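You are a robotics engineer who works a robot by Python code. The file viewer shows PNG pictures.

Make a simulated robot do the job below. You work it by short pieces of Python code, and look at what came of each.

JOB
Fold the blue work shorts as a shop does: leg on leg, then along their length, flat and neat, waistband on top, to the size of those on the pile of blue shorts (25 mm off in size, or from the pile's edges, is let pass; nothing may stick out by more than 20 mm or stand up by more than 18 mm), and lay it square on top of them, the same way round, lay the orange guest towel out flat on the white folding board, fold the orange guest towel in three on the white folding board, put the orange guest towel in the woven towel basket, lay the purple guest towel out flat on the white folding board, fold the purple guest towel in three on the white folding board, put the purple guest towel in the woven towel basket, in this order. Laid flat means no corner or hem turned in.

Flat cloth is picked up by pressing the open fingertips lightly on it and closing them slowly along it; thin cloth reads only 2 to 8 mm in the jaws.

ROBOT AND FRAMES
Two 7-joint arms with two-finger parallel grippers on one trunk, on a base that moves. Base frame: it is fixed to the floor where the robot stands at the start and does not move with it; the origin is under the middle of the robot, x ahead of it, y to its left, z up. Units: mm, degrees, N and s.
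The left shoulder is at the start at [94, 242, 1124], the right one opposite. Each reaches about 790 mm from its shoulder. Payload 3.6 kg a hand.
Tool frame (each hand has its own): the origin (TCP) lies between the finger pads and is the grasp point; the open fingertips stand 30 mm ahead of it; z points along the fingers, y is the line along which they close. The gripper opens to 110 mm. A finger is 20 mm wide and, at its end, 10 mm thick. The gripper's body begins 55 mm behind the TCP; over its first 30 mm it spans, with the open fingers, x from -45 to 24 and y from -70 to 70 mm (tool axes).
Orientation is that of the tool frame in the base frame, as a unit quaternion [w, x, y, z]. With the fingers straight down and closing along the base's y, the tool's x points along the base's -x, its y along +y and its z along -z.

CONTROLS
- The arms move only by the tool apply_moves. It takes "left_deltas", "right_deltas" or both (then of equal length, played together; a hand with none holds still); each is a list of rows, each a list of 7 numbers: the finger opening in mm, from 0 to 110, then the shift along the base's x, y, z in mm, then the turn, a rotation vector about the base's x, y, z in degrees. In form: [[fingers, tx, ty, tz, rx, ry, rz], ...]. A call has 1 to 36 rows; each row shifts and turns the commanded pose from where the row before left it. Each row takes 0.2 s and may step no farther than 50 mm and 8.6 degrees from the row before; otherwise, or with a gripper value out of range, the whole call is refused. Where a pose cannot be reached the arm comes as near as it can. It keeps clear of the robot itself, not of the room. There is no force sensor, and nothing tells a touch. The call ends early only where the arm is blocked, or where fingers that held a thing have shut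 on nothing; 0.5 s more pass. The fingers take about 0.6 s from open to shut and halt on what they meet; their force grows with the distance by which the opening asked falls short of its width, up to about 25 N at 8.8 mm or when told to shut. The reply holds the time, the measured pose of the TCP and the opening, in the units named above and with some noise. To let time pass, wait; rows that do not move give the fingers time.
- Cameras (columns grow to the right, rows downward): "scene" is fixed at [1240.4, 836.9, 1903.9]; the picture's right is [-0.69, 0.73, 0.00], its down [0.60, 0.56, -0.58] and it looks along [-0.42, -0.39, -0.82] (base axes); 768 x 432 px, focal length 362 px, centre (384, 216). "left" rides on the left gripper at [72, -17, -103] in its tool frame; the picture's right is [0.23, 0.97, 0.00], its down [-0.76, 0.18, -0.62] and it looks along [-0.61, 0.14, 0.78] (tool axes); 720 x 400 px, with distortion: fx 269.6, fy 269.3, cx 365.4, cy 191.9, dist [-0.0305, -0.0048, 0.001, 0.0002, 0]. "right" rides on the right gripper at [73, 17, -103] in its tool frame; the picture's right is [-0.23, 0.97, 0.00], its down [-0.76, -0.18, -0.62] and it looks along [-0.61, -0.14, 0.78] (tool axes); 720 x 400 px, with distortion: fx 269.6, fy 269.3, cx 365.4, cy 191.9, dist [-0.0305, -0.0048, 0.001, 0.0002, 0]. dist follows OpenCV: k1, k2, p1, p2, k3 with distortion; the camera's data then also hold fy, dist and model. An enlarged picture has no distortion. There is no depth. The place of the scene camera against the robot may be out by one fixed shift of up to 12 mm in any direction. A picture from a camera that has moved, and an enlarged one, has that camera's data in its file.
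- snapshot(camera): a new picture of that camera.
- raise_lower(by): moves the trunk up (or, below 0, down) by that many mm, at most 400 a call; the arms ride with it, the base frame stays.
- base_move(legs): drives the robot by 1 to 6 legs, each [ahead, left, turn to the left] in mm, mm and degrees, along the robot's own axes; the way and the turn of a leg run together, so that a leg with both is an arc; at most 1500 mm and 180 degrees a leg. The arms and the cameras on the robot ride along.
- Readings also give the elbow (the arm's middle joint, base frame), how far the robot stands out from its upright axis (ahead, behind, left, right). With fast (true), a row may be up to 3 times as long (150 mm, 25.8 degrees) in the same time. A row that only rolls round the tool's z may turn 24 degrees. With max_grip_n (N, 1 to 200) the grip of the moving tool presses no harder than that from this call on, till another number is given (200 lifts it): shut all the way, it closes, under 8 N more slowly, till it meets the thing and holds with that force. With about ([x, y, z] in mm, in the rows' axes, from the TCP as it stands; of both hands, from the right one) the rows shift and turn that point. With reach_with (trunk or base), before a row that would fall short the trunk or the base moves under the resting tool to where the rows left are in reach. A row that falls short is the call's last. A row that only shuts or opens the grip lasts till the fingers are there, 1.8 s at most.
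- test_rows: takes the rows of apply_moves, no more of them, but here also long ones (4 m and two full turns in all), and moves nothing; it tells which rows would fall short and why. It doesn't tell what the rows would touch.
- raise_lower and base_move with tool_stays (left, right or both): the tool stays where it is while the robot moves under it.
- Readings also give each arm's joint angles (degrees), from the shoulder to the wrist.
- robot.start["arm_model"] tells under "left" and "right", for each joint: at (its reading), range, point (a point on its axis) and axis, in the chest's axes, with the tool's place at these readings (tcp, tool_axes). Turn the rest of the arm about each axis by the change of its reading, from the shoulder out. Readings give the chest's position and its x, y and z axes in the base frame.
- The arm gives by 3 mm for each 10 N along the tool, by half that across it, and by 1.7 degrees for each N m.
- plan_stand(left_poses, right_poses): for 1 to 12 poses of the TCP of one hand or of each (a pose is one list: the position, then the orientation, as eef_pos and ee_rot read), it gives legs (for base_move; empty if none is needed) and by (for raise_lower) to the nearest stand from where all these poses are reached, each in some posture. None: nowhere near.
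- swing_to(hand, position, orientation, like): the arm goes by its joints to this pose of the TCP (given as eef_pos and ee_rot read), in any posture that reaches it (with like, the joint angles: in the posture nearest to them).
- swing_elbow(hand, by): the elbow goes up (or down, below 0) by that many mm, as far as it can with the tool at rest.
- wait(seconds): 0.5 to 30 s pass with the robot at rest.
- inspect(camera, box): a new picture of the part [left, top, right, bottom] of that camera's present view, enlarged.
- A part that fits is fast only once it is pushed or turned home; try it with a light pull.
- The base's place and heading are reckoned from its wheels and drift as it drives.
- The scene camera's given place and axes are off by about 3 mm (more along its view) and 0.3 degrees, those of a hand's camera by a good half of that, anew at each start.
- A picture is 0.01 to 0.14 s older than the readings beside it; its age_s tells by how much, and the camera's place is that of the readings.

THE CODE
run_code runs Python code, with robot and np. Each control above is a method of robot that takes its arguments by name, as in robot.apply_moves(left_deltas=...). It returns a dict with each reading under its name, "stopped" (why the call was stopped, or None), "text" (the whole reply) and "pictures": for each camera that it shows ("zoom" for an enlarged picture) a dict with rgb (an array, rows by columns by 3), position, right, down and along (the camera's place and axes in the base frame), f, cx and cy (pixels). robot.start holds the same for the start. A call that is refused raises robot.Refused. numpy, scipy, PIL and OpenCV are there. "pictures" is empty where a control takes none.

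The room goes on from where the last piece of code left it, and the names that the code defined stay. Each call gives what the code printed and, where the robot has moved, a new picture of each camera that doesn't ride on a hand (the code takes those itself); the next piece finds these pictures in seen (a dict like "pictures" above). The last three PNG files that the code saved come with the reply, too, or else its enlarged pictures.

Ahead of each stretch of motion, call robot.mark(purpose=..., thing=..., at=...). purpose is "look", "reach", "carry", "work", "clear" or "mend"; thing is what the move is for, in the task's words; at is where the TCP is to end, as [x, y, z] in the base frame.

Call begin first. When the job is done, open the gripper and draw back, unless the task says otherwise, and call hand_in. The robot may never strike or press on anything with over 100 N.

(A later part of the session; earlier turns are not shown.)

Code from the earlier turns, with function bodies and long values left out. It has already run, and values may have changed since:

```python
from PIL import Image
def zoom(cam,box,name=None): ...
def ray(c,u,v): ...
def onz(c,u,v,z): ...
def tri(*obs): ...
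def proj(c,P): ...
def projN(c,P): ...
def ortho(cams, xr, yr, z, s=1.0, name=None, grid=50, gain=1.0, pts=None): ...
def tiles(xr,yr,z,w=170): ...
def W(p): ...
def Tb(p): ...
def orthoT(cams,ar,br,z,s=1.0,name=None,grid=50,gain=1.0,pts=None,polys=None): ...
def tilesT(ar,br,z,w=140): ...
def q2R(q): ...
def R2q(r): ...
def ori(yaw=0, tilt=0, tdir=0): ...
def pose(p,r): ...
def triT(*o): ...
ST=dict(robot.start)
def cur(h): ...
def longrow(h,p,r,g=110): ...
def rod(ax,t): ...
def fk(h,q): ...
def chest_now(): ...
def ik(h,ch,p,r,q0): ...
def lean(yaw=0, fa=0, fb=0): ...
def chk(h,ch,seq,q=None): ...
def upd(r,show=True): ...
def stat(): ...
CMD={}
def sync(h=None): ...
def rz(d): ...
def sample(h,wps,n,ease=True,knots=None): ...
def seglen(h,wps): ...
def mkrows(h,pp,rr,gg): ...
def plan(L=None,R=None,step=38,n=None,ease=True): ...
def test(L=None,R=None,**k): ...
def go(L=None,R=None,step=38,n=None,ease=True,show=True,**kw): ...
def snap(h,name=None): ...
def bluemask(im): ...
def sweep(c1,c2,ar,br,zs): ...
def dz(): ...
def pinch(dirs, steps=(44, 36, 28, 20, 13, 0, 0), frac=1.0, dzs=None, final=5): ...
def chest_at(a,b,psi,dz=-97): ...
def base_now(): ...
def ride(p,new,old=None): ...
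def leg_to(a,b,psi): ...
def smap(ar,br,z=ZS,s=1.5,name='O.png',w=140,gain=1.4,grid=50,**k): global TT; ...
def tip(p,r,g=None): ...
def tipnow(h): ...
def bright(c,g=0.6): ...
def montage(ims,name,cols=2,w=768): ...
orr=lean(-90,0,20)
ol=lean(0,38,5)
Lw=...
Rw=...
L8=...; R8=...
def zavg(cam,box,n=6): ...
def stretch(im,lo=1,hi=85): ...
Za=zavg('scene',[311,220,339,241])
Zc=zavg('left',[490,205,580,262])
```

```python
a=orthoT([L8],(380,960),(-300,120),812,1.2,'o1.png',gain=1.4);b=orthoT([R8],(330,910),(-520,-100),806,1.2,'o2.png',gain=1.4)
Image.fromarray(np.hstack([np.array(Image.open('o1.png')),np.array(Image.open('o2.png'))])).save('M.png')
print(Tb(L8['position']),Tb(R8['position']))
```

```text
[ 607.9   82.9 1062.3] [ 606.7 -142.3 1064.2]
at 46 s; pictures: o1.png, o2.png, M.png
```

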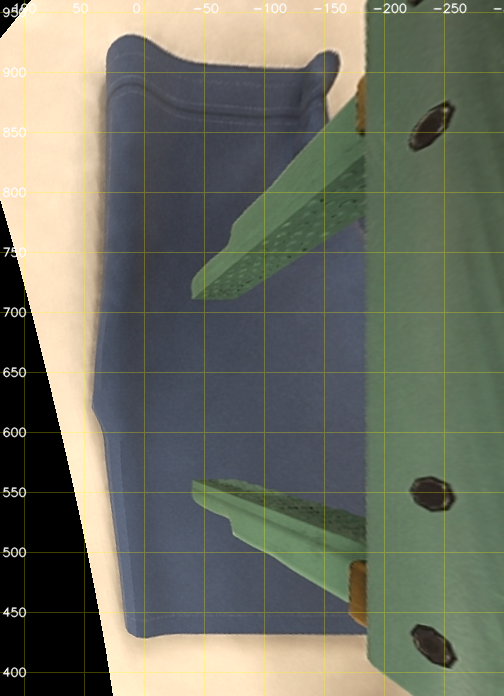

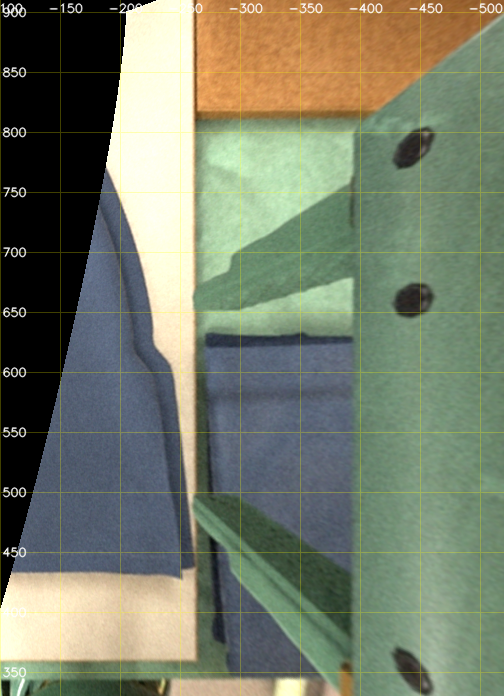

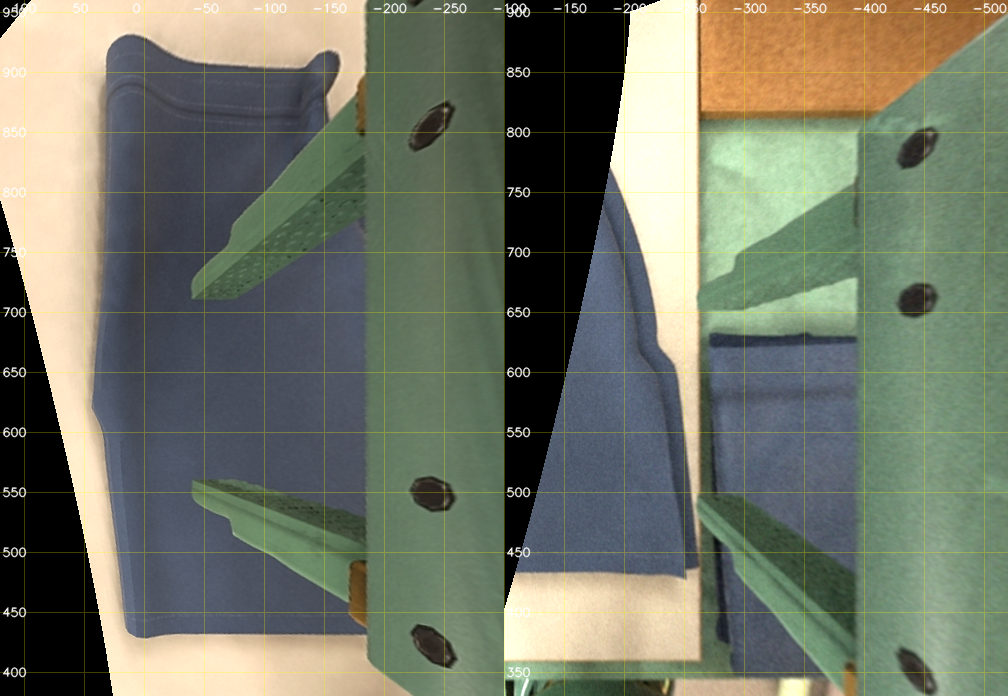

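```python
o=lean(-90,0,0)
def touch(hs,want=2.5,stepmax=3,lim=15):
    # lower in small steps until each hand lags its aim by about `want` mm
    z0={h:CMD[h][0][2] for h in hs}
    for i in range(8):
        mv={}
        for h in hs:
            lag=Tb(ST[h+'_eef_pos'])[2]-CMD[h][0][2]
            d=-stepmax if lag<1.0 else (lag-want if abs(lag-want)>0.9 else 0)
            if d and CMD[h][0][2]+d>z0[h]-lim: mv[h]=[(CMD[h][0]+[0,0,d],)]
        if not mv: break
        go(mv.get('left'),mv.get('right'),n=1,show=False);print(dz())
    stat()
Lw=[([635,8,880],o,80),([636,8,847],o,80)];Rw=[([632,-192,880],o,80),([636,-190,841],o,80)]
if test(Lw,Rw):
    go(Lw,Rw,step=28);print(dz())
    touch(['left','right'],want=3)
    snap('left','L.png');snap('right','R.png');zoom('scene',[300,130,440,220],'Z.png');
```

```text
4 rows: every row is in reach
t 47.6 L [635.9   9.  847.7] 79.8 R [ 635.5 -189.9  841.9] 79.5 base [  60.1 -200.9] -5.1 chest z 1031.4
{'l': [-0.1, 1.0, 0.7], 'r': [-0.5, 0.1, 0.9]}
{'l': [-0.1, 0.2, 0.4], 'r': [-0.5, 0.4, 0.6]}
{'l': [-0.5, 0.9, 1.2], 'r': [-0.4, 0.5, 1.3]}
{'l': [-0.1, 0.5, 2.0], 'r': [-0.8, 0.2, 1.8]}
{'l': [-0.4, 0.2, 2.8], 'r': [-0.5, 0.4, 2.7]}
t 49.9 L [635.6   8.2 841. ] 79.8 R [ 635.5 -189.6  834.8] 79.5 base [  60.1 -200.9] -5.1 chest z 1031.6
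at 50 s; pictures: scene, L.png, R.png, Z.png
```

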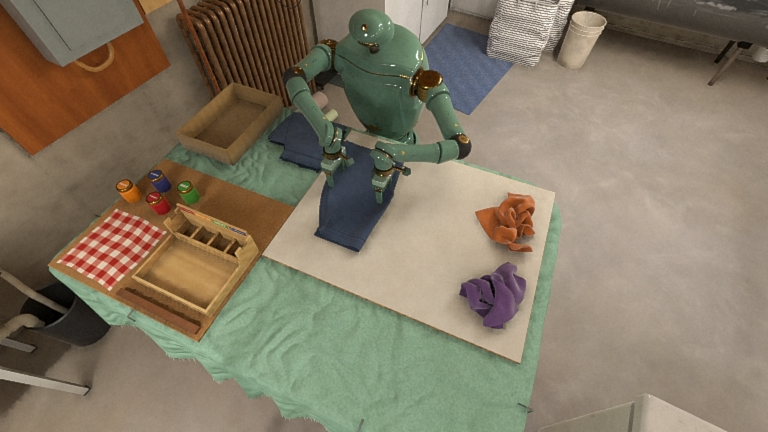

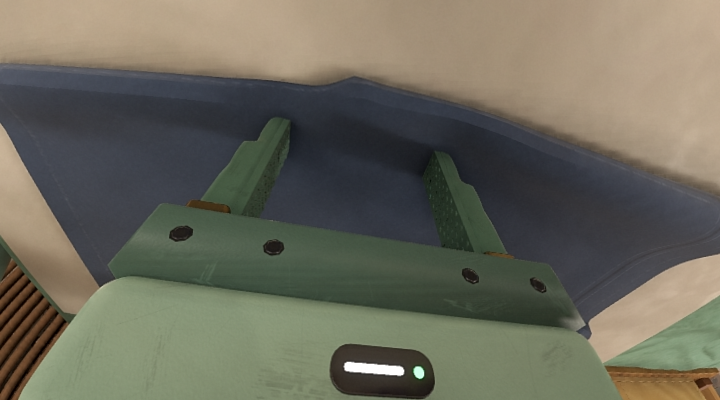

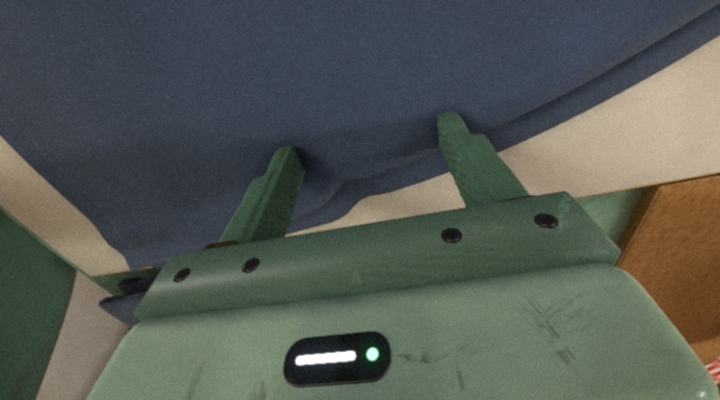

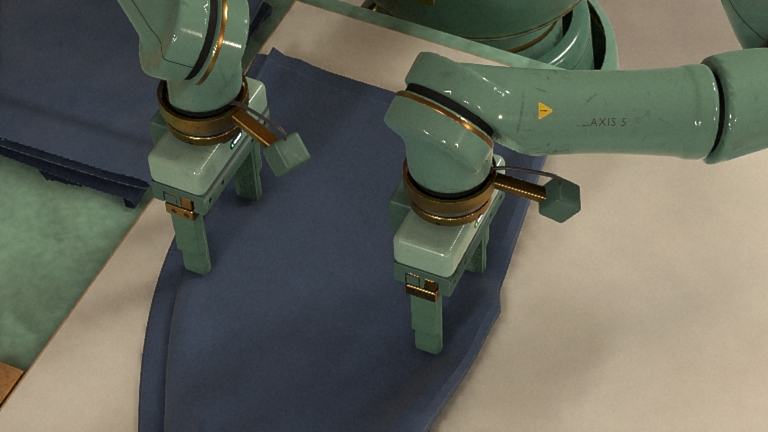

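```python
robot.mark(purpose='work',thing='blue work shorts',at=[float(v) for v in W([636,-190,1130])])
pinch({'left':[0,0,0],'right':[0,0,0]},steps=(73,66,59,52,45,38,31,24,17,0,0))
snap('left','L.png');snap('right','R.png');zoom('scene',[290,130,440,260],'Z.png');
```

```text
t 59.2 L [635.8   8.3 841.4] 10.6 R [ 635.4 -189.4  834.7] 8.7 base [  60.1 -200.9] -5.1 chest z 1031.5
{'l': [-0.2, 0.3, 3.2], 'r': [-0.6, 0.6, 2.6]}
at 59 s; pictures: scene, L.png, R.png, Z.png
```

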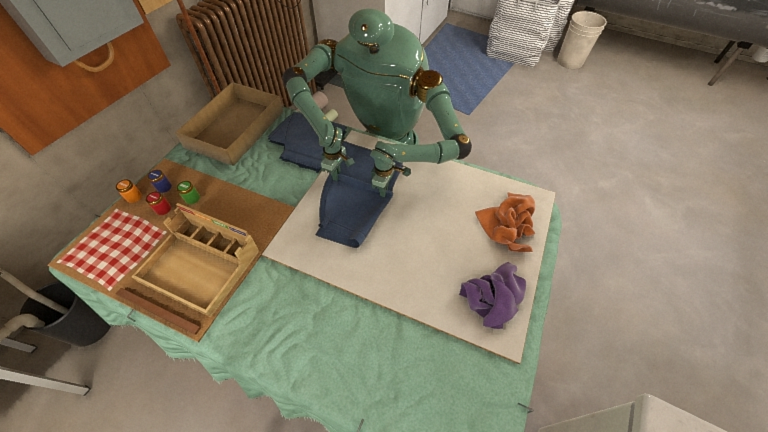

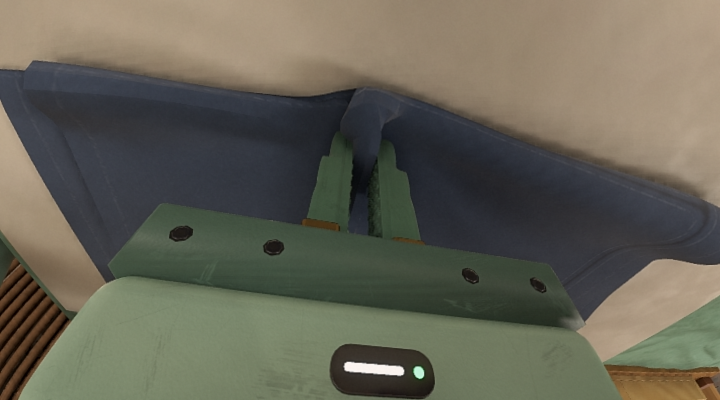

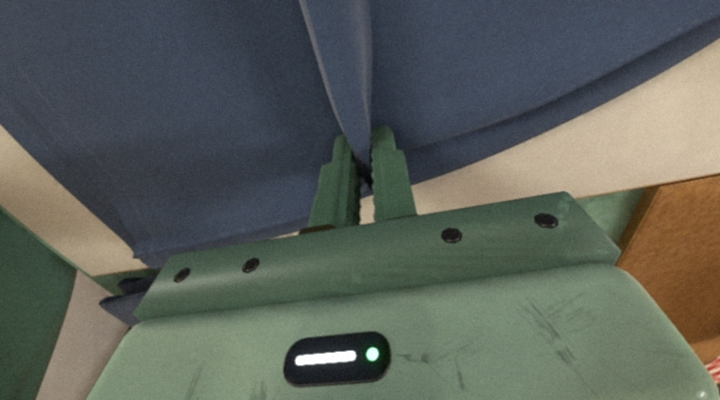

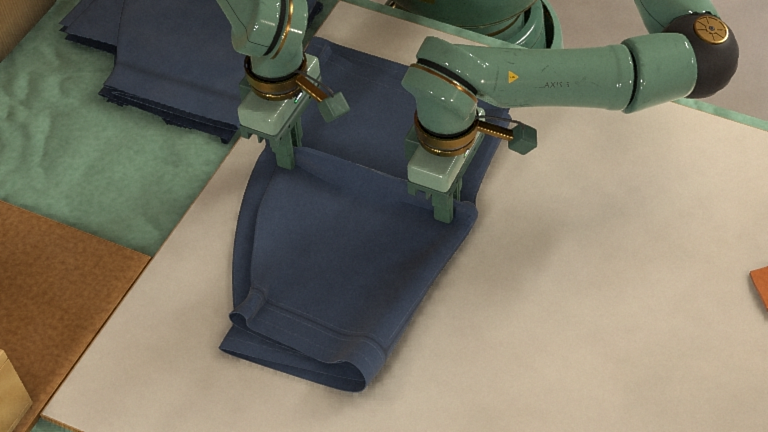

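```python
robot.mark(purpose='mend',thing='blue work shorts',at=[float(v) for v in W([636,-215,850])])
def seq(d):
    # d: {hand:[(pos,rot,grip),...]} one row each
    rows={}
    for h,w in d.items():
        pp=[];rr=[];gg=[];p,r,g=CMD[h]
        for x in w:
            p=np.array(x[0],float) if x[0] is not None else p;r=x[1] if x[1] is not None else r;g=x[2] if x[2] is not None else g
            pp.append(p);rr.append(r);gg.append(g)
        rows[h]=mkrows(h,pp,rr,gg);d[h]=[p,r,float(g)]
    r=robot.apply_moves(**{h+'_deltas':v for h,v in rows.items()})
    for h in d: CMD[h]=d[h]
    upd(r)
    if r['stopped']: sync()
    return r
pl=CMD['left'][0].copy();pr=CMD['right'][0].copy()
gs=(20,30,40,50,60,70,80)
seq({'left':[(pl+[0,0,0.15*(i+1)],None,g) for i,g in enumerate(gs)]+[(pl+[0,0,12],None,80),(pl+[0,12,26],None,80)],
     'right':[(pr+[0,0,0.1*(i+1)],None,g) for i,g in enumerate(gs)]+[(pr+[0,0,12],None,80),(pr+[0,-12,26],None,80)]})
L9=snap('left','L.png');R9=snap('right','R.png');zoom('scene',[290,130,440,260],'Z.png');
```

```text
t 67.5 L [635.7  20.6 864.3] 79.5 R [ 634.8 -201.7  858.6] 79.8 base [  60.1 -200.9] -5.1 chest z 1031.0
at 68 s; pictures: scene, L.png, R.png, Z.png
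```

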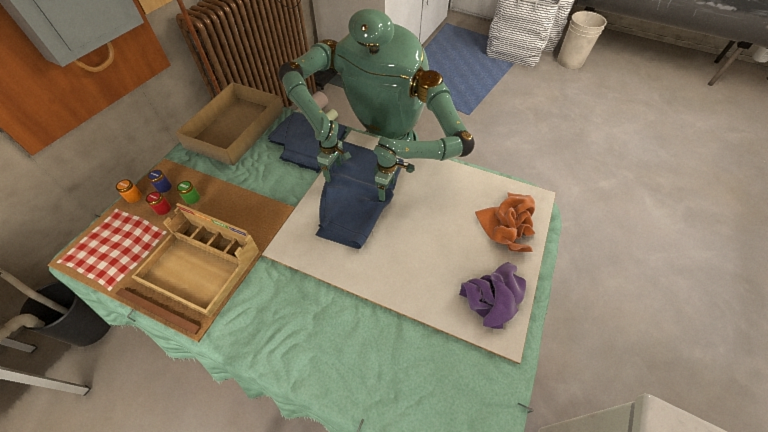

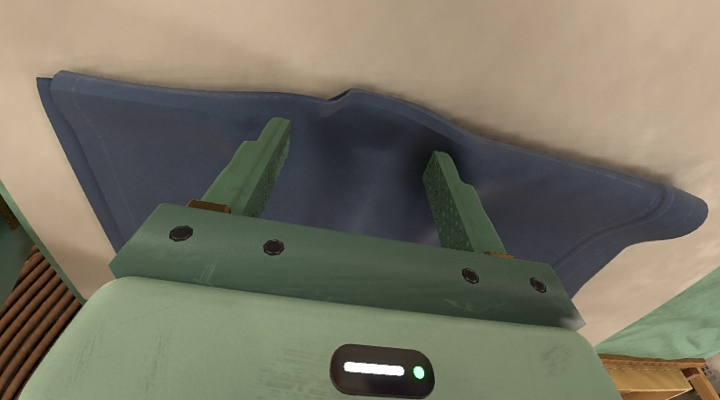

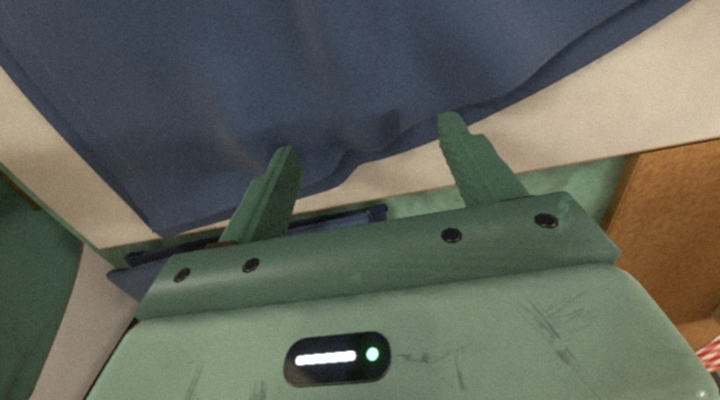

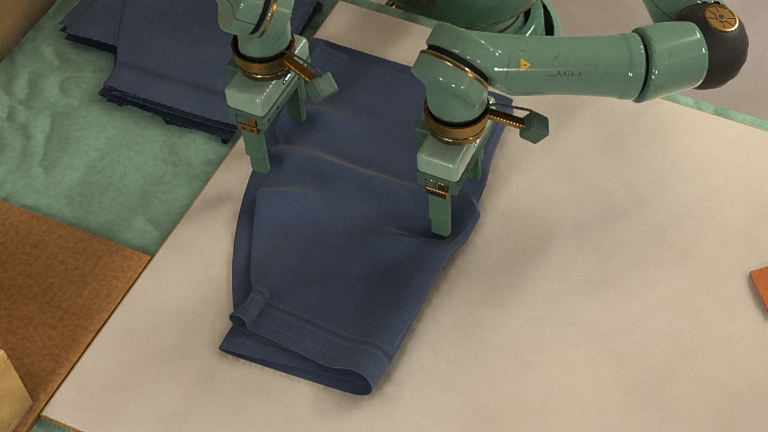

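```python
smap((380,980),(-330,120),s=1.7,gain=1.8,w=110);
orthoT([L9],(400,940),(-60,120),812,2,'o1.png',gain=1.9,grid=20);orthoT([R9],(400,940),(-330,-130),805,2,'o2.png',gain=1.9,grid=20)
Image.fromarray(np.hstack([np.array(Image.open('o1.png')),np.array(Image.open('o2.png'))])).save('M.png')
import os;os.remove('o1.png');os.remove('o2.png')
```

```text
at 68 s; pictures: O.png, M.png
```

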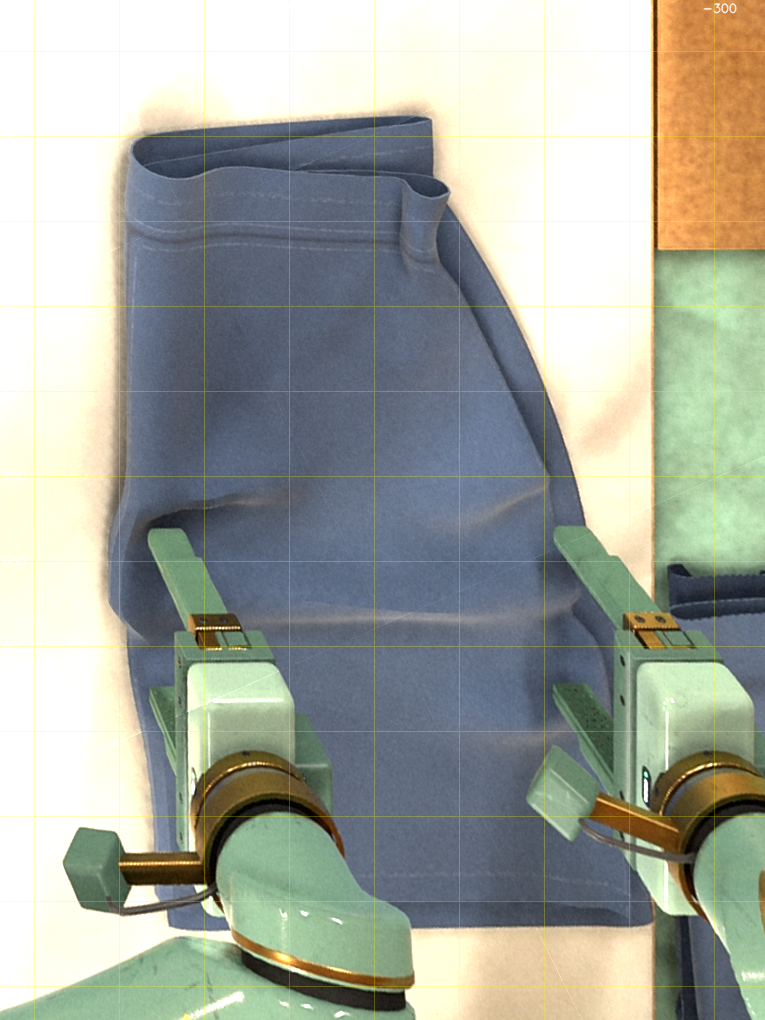

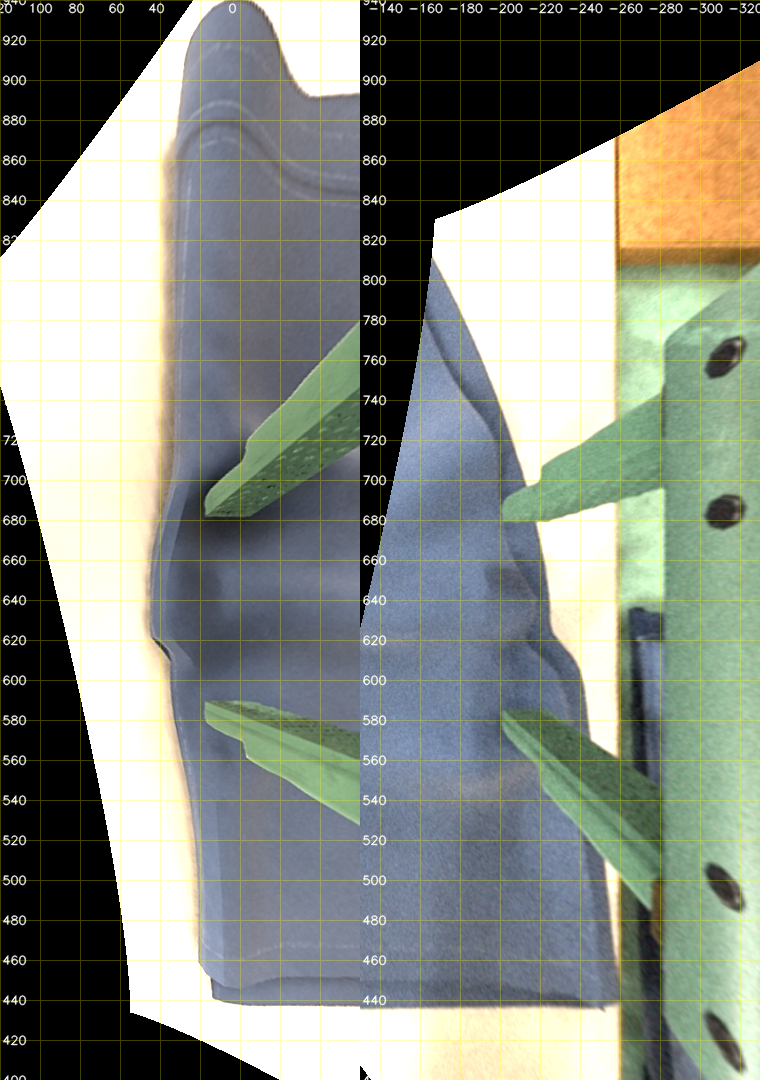

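```python
robot.mark(purpose='reach',thing='blue work shorts',at=[float(v) for v in W([637,-208,836])])
ol=lean(-90,-1,-5);orr=lean(-90,-2.5,7)
Lw=[tip([636,29,826],ol,76),tip([636,29,811.5],ol,76)];Rw=[tip([637,-209,820],orr,76),tip([637,-209,806],orr,76)]
go(Lw,Rw,step=10);print(dz())
touch(['left','right'],want=1.9,stepmax=1.5)
snap('left','L.png');snap('right','R.png');zoom('scene',[310,160,410,220],'Z.png');
```

```text
t 69.5 L [636.1  32.1 843. ] 76.7 R [ 637.6 -211.9  836.9] 75.9 base [  60.1 -200.9] -5.1 chest z 1031.1
{'l': [-0.4, 0.5, 1.6], 'r': [-0.7, 0.7, 1.2]}
t 69.5 L [636.1  32.1 843. ] 76.7 R [ 637.6 -211.9  836.9] 75.9 base [  60.1 -200.9] -5.1 chest z 1031.1
at 70 s; pictures: scene, L.png, R.png, Z.png
```

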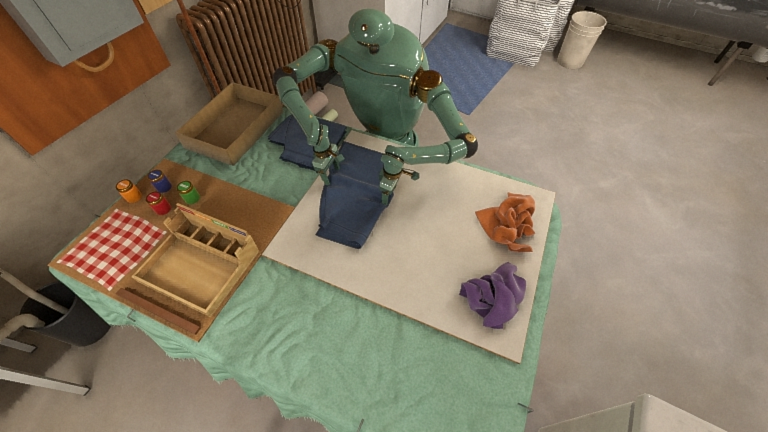

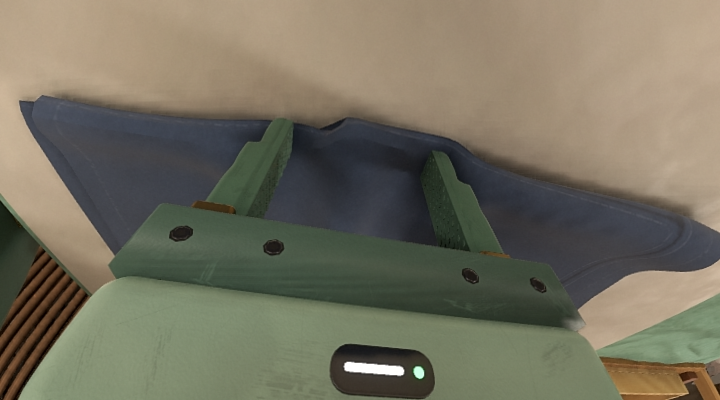

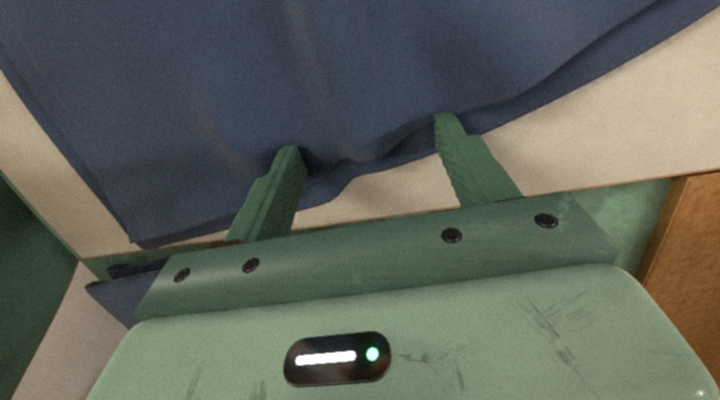

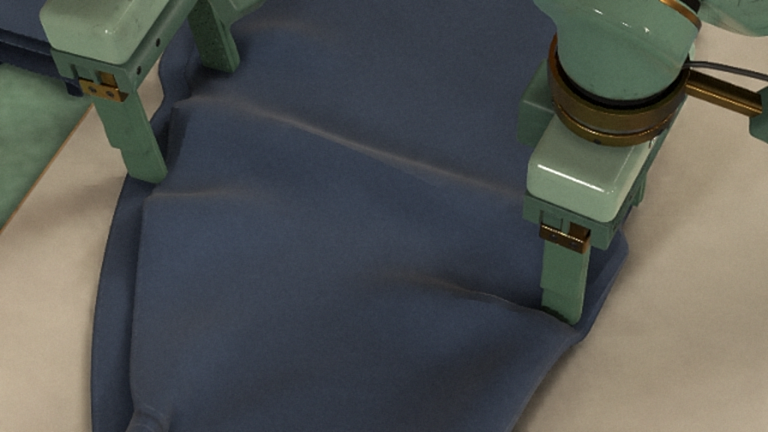

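```python
robot.mark(purpose='work',thing='blue work shorts',at=[float(v) for v in W([607,-208,1130])])
def gather(g,h):
    if h=='left':  return tip([598+g/2,29,811.3],lean(-90,-1-(76-g)*0.02,-5),g)
    return tip([599+g/2,-209,805.3],lean(-90,-2.5-(76-g)*0.04,7),g)
seq({h:[gather(g,h) for g in (70,64,58,52,46)] for h in('left','right')});print(dz())
snap('left','L.png');snap('right','R.png');zoom('scene',[290,130,440,260],'Z.png');
```

```text
t 70.9 L [622.6  32.7 841.9] 46.2 R [ 623.9 -212.1  835.9] 45.1 base [  60.1 -200.9] -5.1 chest z 1031.1
{'l': [0.8, 1.0, 0.7], 'r': [-0.1, 0.6, 0.9]}
at 71 s; pictures: scene, L.png, R.png, Z.png
```

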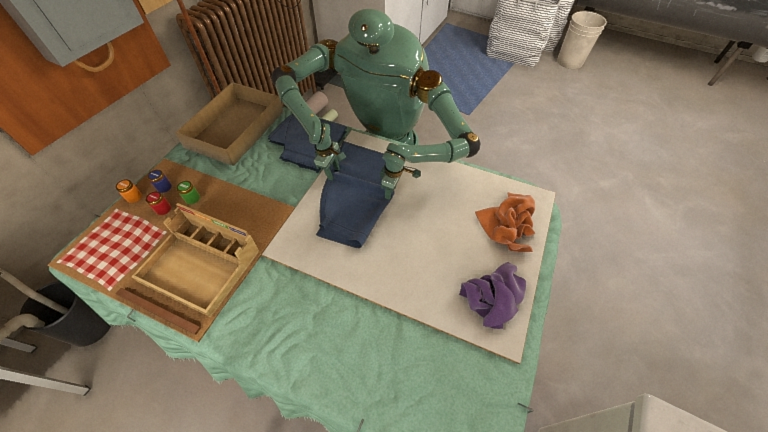

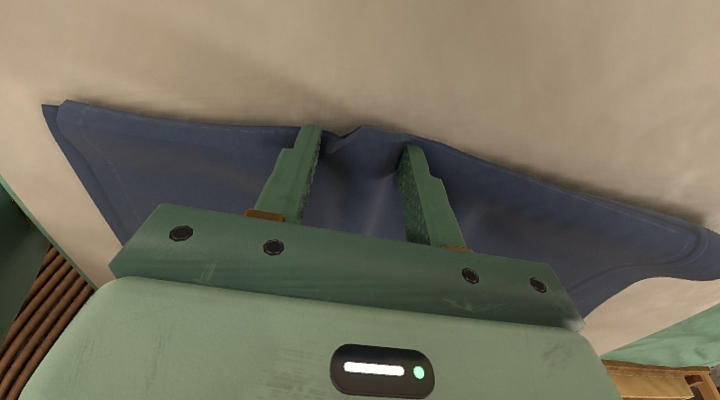

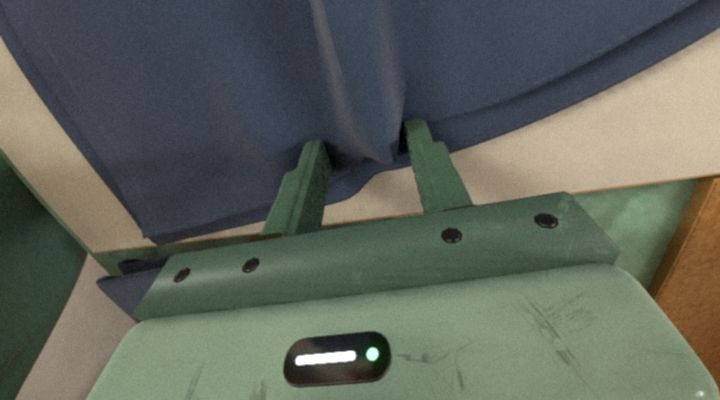

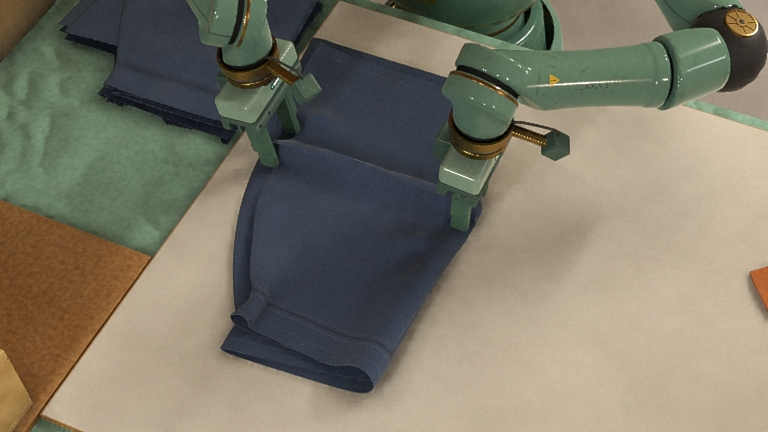

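```python
def gather(g,h,dzz=0):
    if h=='left':  return tip([598+g/2,31,809.3+dzz],lean(-90,-3,-7),g)
    return tip([599+g/2,-210,803.6+dzz],lean(-90,-6,9),g)
seq({h:[gather(46,h),gather(46,h)] for h in('left','right')});print(dz())
seq({h:[gather(g,h) for g in (42,38,34)] for h in('left','right')});print(dz())
snap('left','L.png');snap('right','R.png');zoom('scene',[290,130,440,260],'Z.png');
```

```text
t 71.5 L [622.5  34.9 841.9] 46.2 R [ 624.7 -213.7  836. ] 45.1 base [  60.1 -200.9] -5.1 chest z 1031.5
{'l': [-0.0, 0.2, 2.9], 'r': [-0.5, 0.9, 2.9]}
t 72.5 L [617.4  35.  841.6] 34.7 R [ 619.9 -214.5  835.9] 33.9 base [  60.1 -200.9] -5.1 chest z 1031.3
{'l': [0.8, 0.4, 2.6], 'r': [0.8, 0.2, 2.8]}
at 73 s; pictures: scene, L.png, R.png, Z.png
```

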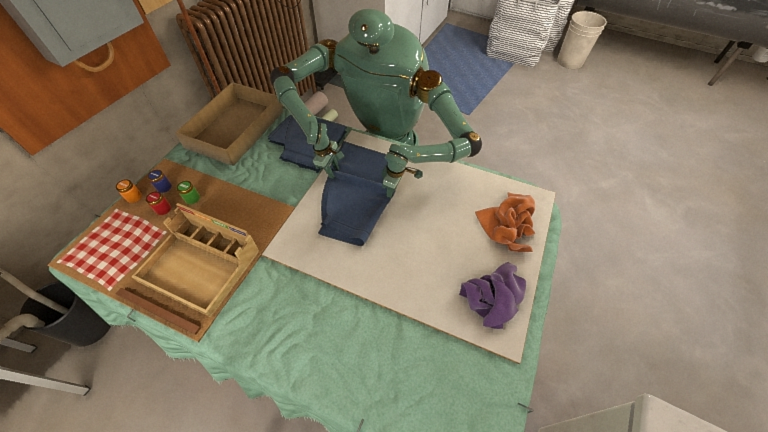

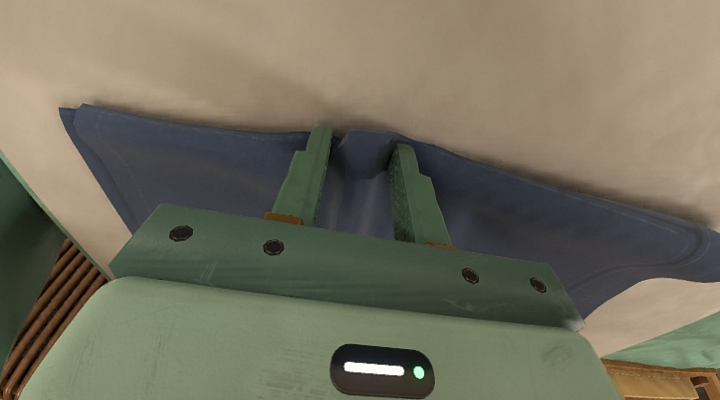

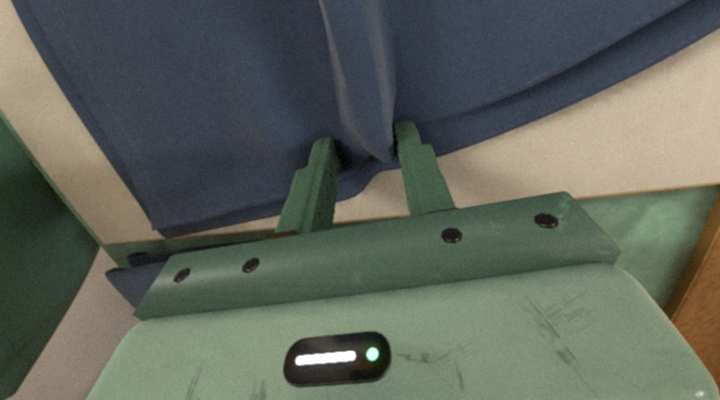

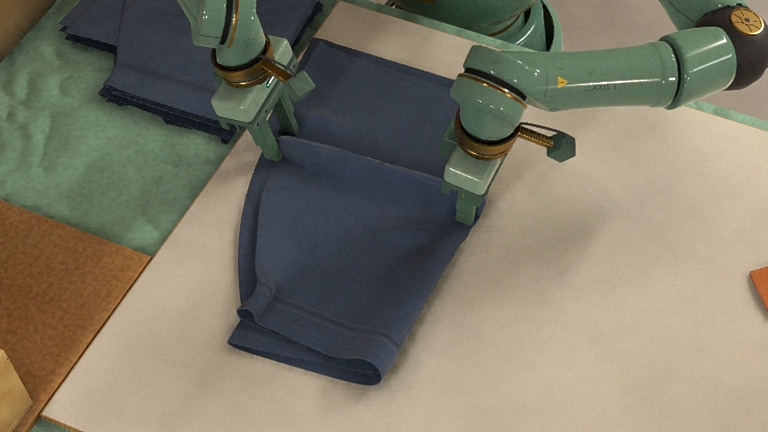

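```python
def gather(g,h,diff,dzz=0):
    t=np.degrees(np.arcsin(min(diff/(g+10),0.12)))
    if h=='left':  return tip([598+g/2,31,808.8+dzz],lean(-90,-t,-7),g)
    return tip([599+g/2,-210,803.0+dzz],lean(-90,-t,9),g)
D={'left':1,'right':3}
seq({h:[gather(g,h,D[h],0.4) for g in (40,48,56,64,72)] for h in D});print(dz())
montage([snap('left')['rgb'],snap('right')['rgb'],zoom('scene',[290,130,440,260])['rgb'],zoom('scene',[310,160,410,220])['rgb']],'M.png')
```

```text
t 73.9 L [632.6  34.9 841.3] 71.4 R [ 634.2 -214.9  834.8] 72.0 base [  60.1 -200.9] -5.1 chest z 1031.4
{'l': [-1.8, 0.2, 2.3], 'r': [-1.9, -0.2, 1.8]}
at 74 s; pictures: scene, M.png
```

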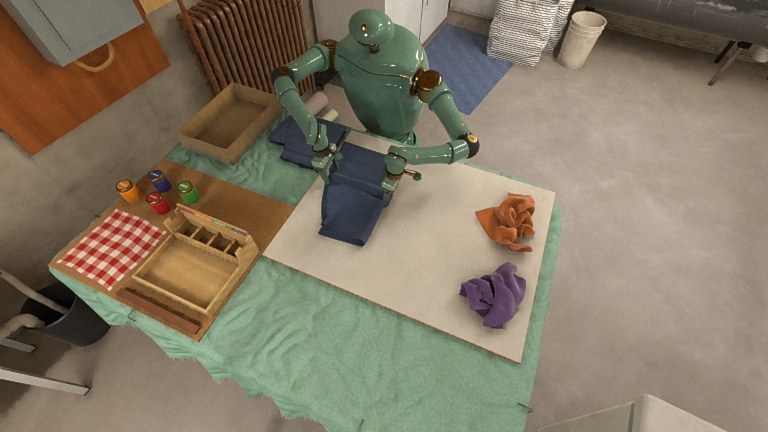

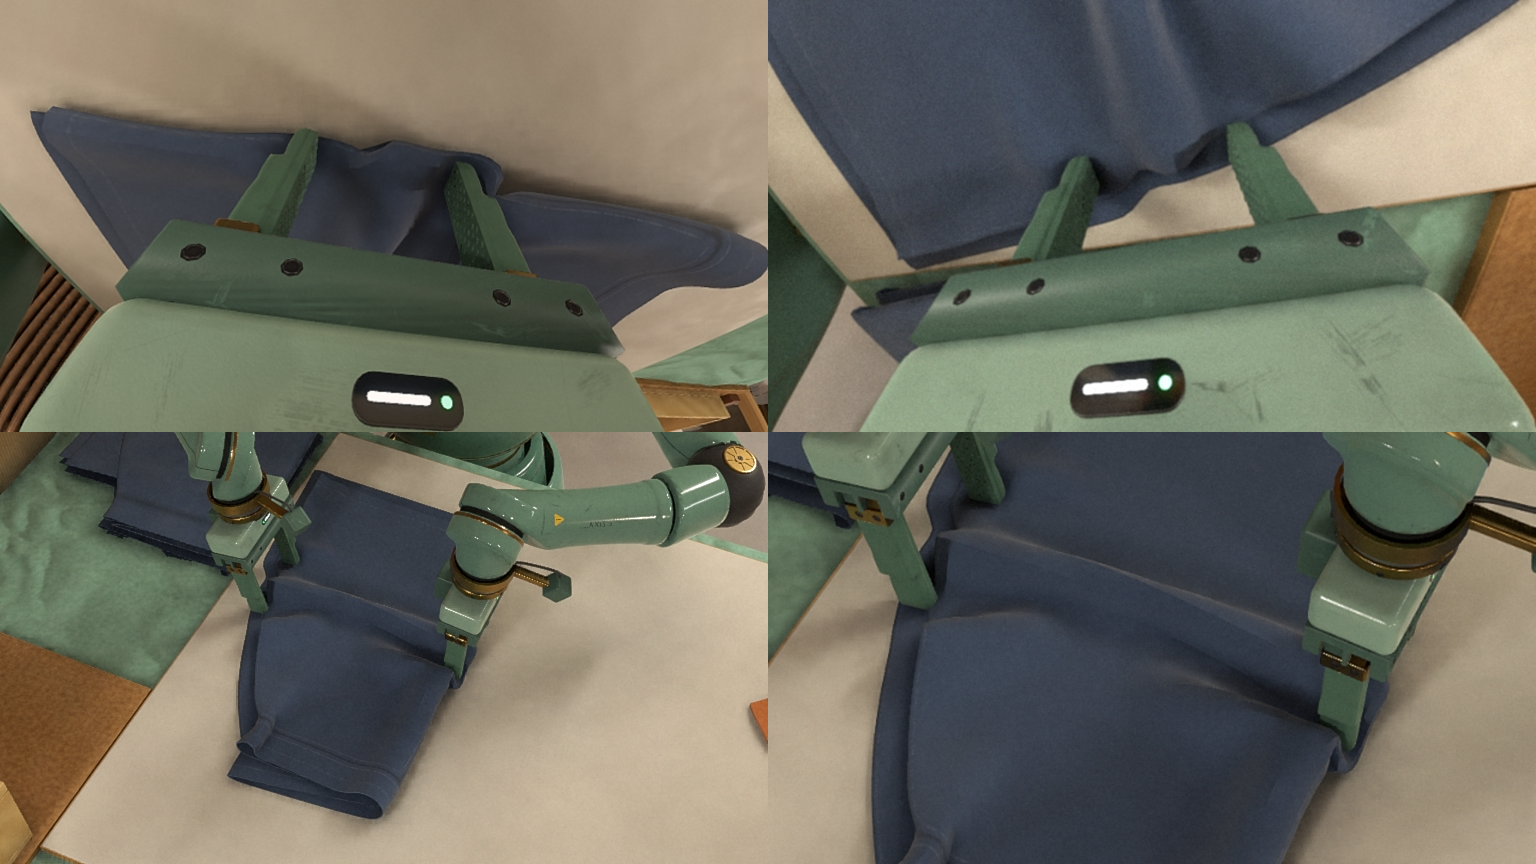

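```python
D={'left':2,'right':4}
seq({h:[gather(g,h,D[h],-0.3) for g in (72,66,60,54,48,42,36,30,24)] for h in D});print(dz())
montage([snap('left')['rgb'],snap('right')['rgb'],zoom('scene',[290,130,440,260])['rgb'],zoom('scene',[310,160,410,220])['rgb']],'M.png')
```

```text
t 76.1 L [612.5  35.3 840.5] 24.4 R [ 616.2 -215.   835.1] 24.1 base [  60.1 -200.9] -5.1 chest z 1031.4
{'l': [0.7, 0.6, 2.3], 'r': [1.6, -0.3, 3.0]}
at 76 s; pictures: scene, M.png
```

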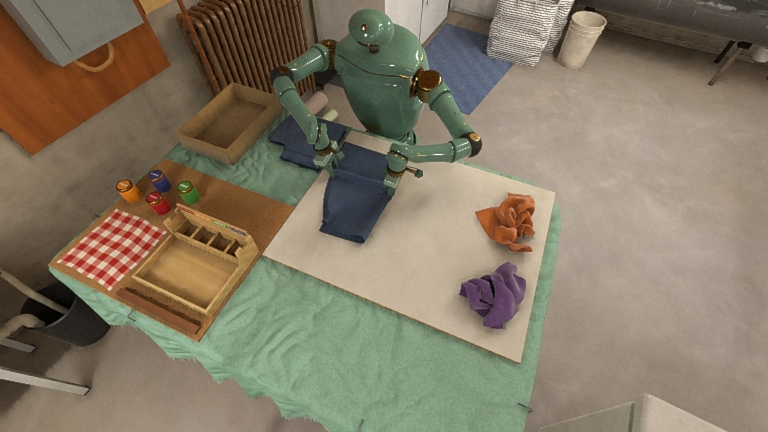

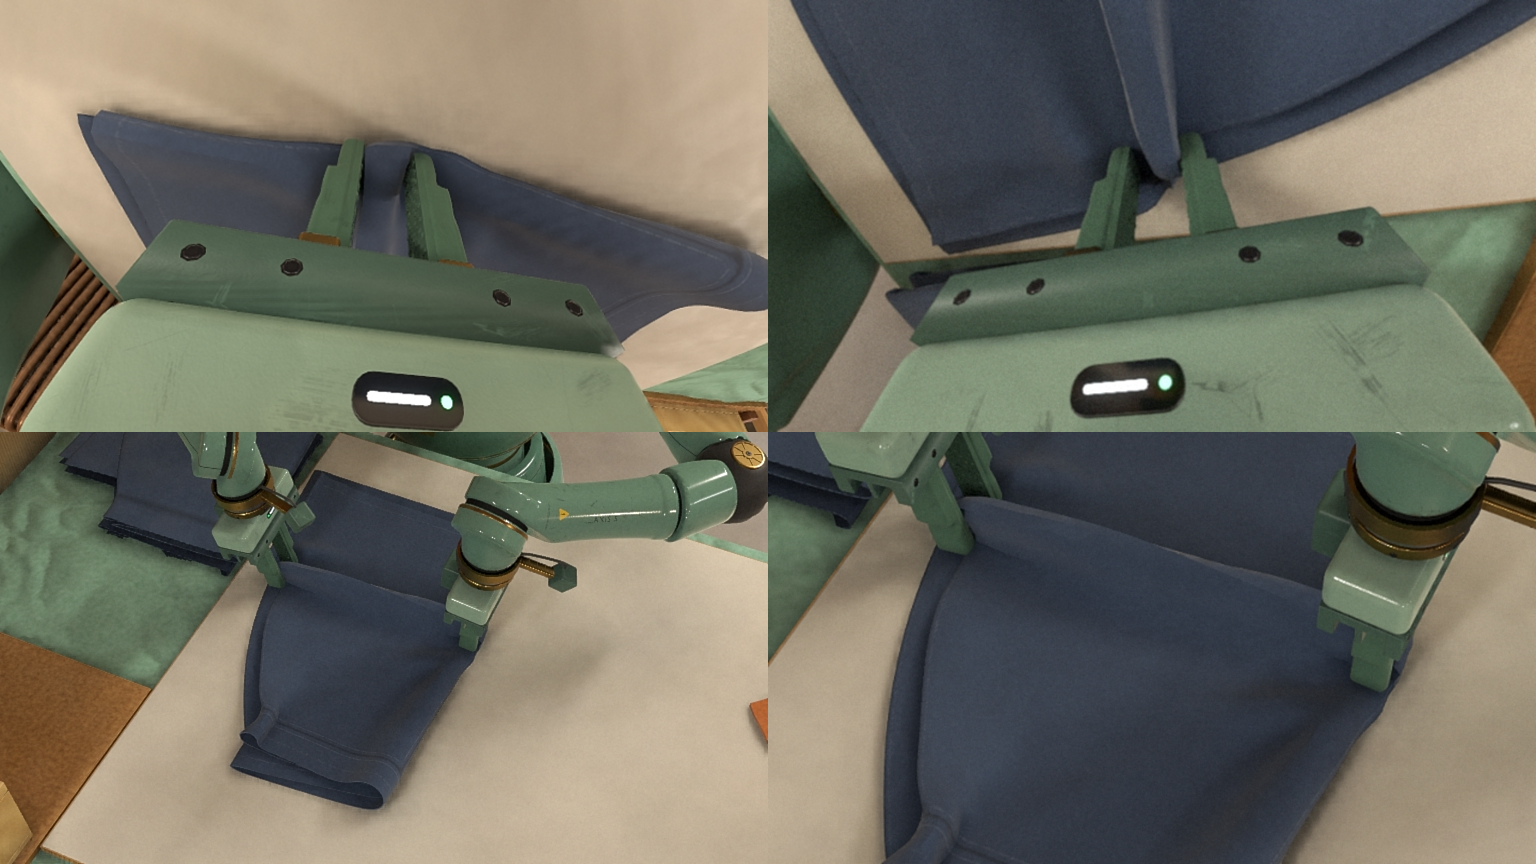

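```python
def gat2(g,h,znear,zfar):
    t=np.degrees(np.arcsin((znear-zfar)/(g+10)));zc=(znear+zfar)/2
    if h=='left':  return tip([598+g/2,31,808.8+zc],lean(-90,-t,-7),g)
    return tip([599+g/2,-210,803.0+zc],lean(-90,-t,9),g)
st={h:[gat2(24,h,3,4),gat2(26,h,2.5,8),gat2(34,h,2,12),gat2(46,h,2,14),gat2(57,h,2,13),gat2(57,h,2,6),gat2(57,h,D[h]/2,-D[h]/2),gat2(57,h,D[h]/2,-D[h]/2-0.6)] for h in D}
seq(st);print(dz())
seq({h:[gather(g,h,D[h],-0.4) for g in (52,46,40,34,28,22)] for h in D});print(dz())
montage([snap('left')['rgb'],snap('right')['rgb'],zoom('scene',[290,130,440,260])['rgb'],zoom('scene',[310,160,410,220])['rgb']],'M.png')
```

```text
t 78.2 L [627.2  34.9 841.6] 56.8 R [ 629.2 -214.2  834.5] 56.6 base [  60.1 -200.9] -5.1 chest z 1031.4
{'l': [-0.4, 0.3, 3.3], 'r': [-0.4, 0.4, 2.2]}
t 79.8 L [611.7  35.2 840.9] 22.7 R [ 614.6 -214.5  834.7] 21.3 base [  60.1 -200.9] -5.1 chest z 1031.3
{'l': [0.9, 0.6, 2.8], 'r': [1.0, 0.1, 2.7]}
at 80 s; pictures: scene, M.png
```

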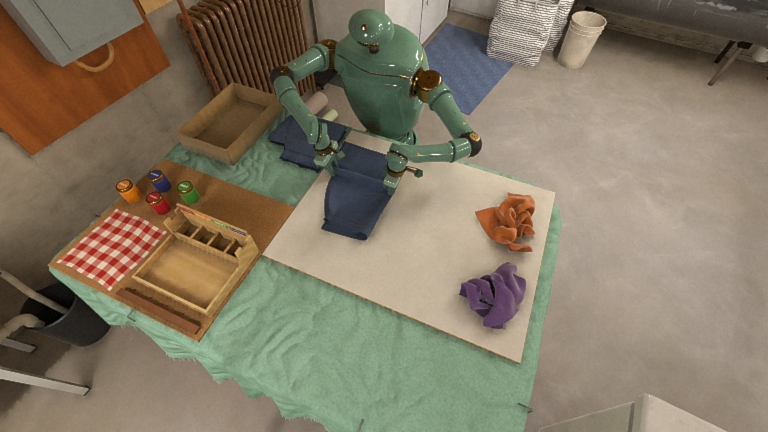

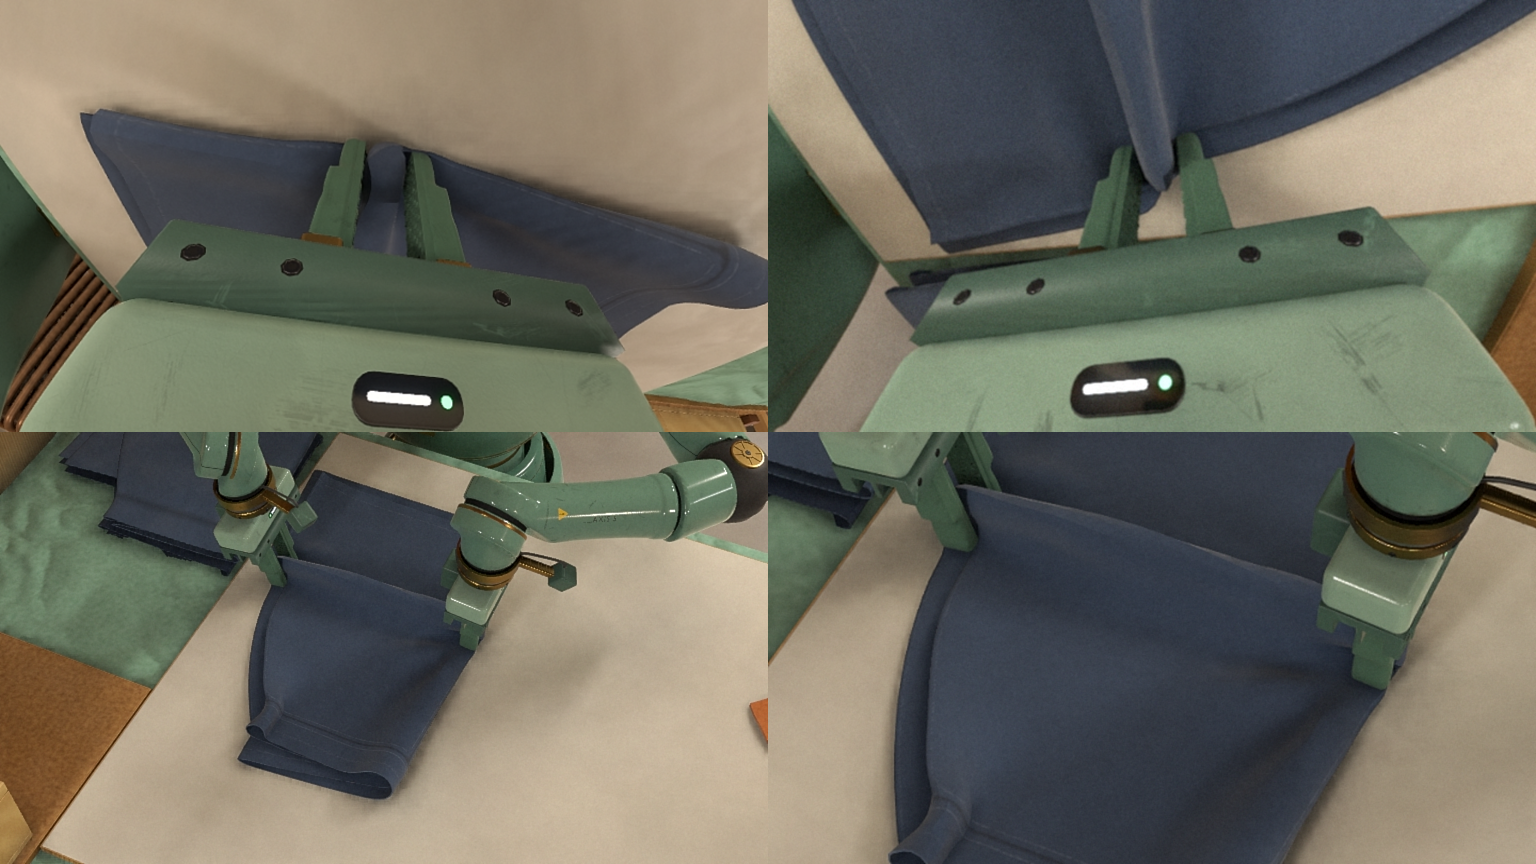

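```python
w={h:gather(16,h,D[h],-0.2) for h in D}
seq({h:[w[h],(None,None,0),(None,None,0)] for h in D});print(dz())
smap((380,980),(-330,120),s=1.5,gain=1.5,w=130);
```

```text
t 80.9 L [609.3  34.8 842.7] 10.4 R [ 611.2 -214.3  834.5] 7.0 base [  60.1 -200.9] -5.1 chest z 1031.4
{'l': [0.9, 0.2, 4.4], 'r': [0.6, 0.4, 2.3]}
at 81 s; pictures: scene, O.png
```

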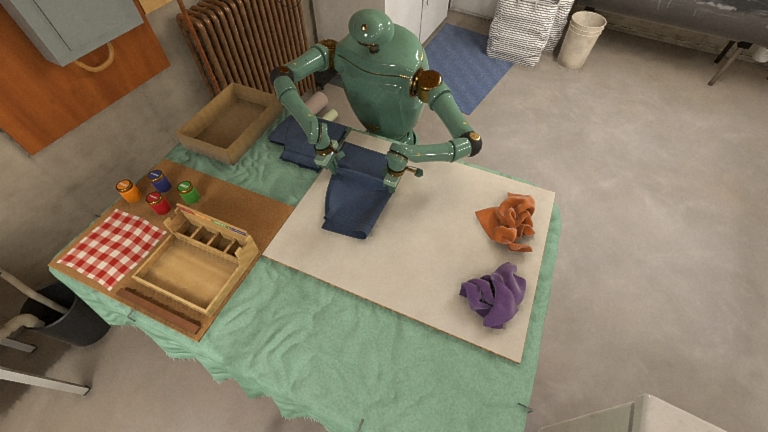

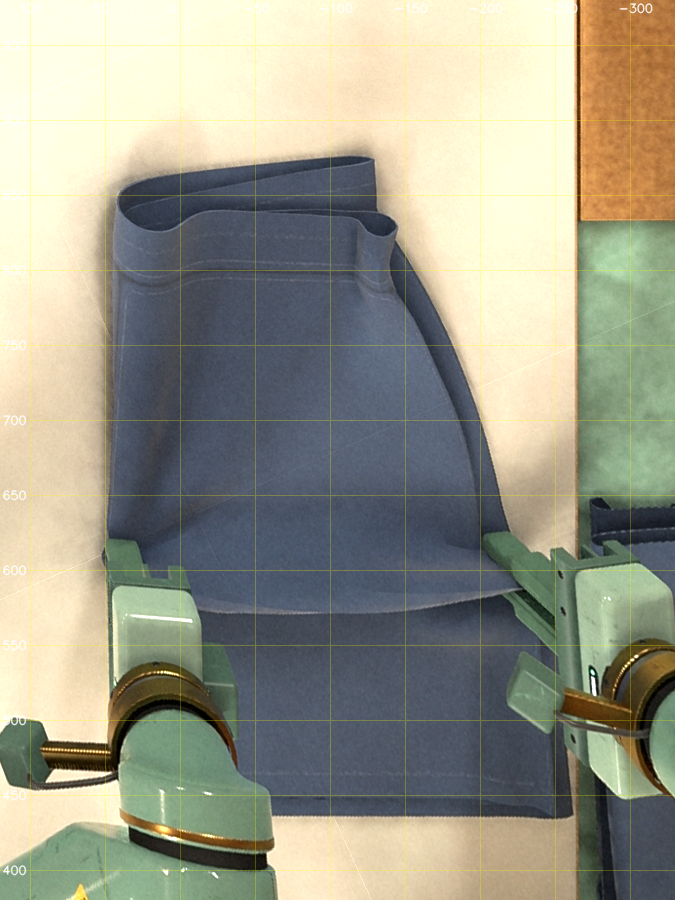

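```python
Lw=[tip([610,31,880],lean(-90,-2,-7),0)];Rw=[tip([611,-210,874],lean(-90,-2,9),0)]
go(Lw,Rw,step=14)
montage([bright(snap('left'),.7),bright(snap('right'),.7),bright(zoom('scene',[290,130,440,260]),.7),bright(zoom('scene',[310,140,410,210]),.7)],'M.png')
```

```text
t 82.6 L [611.   35.3 910. ] 7.0 R [ 612.1 -214.1  904.2] 6.7 base [  60.1 -200.9] -5.1 chest z 1031.1
at 83 s; pictures: scene, M.png
```

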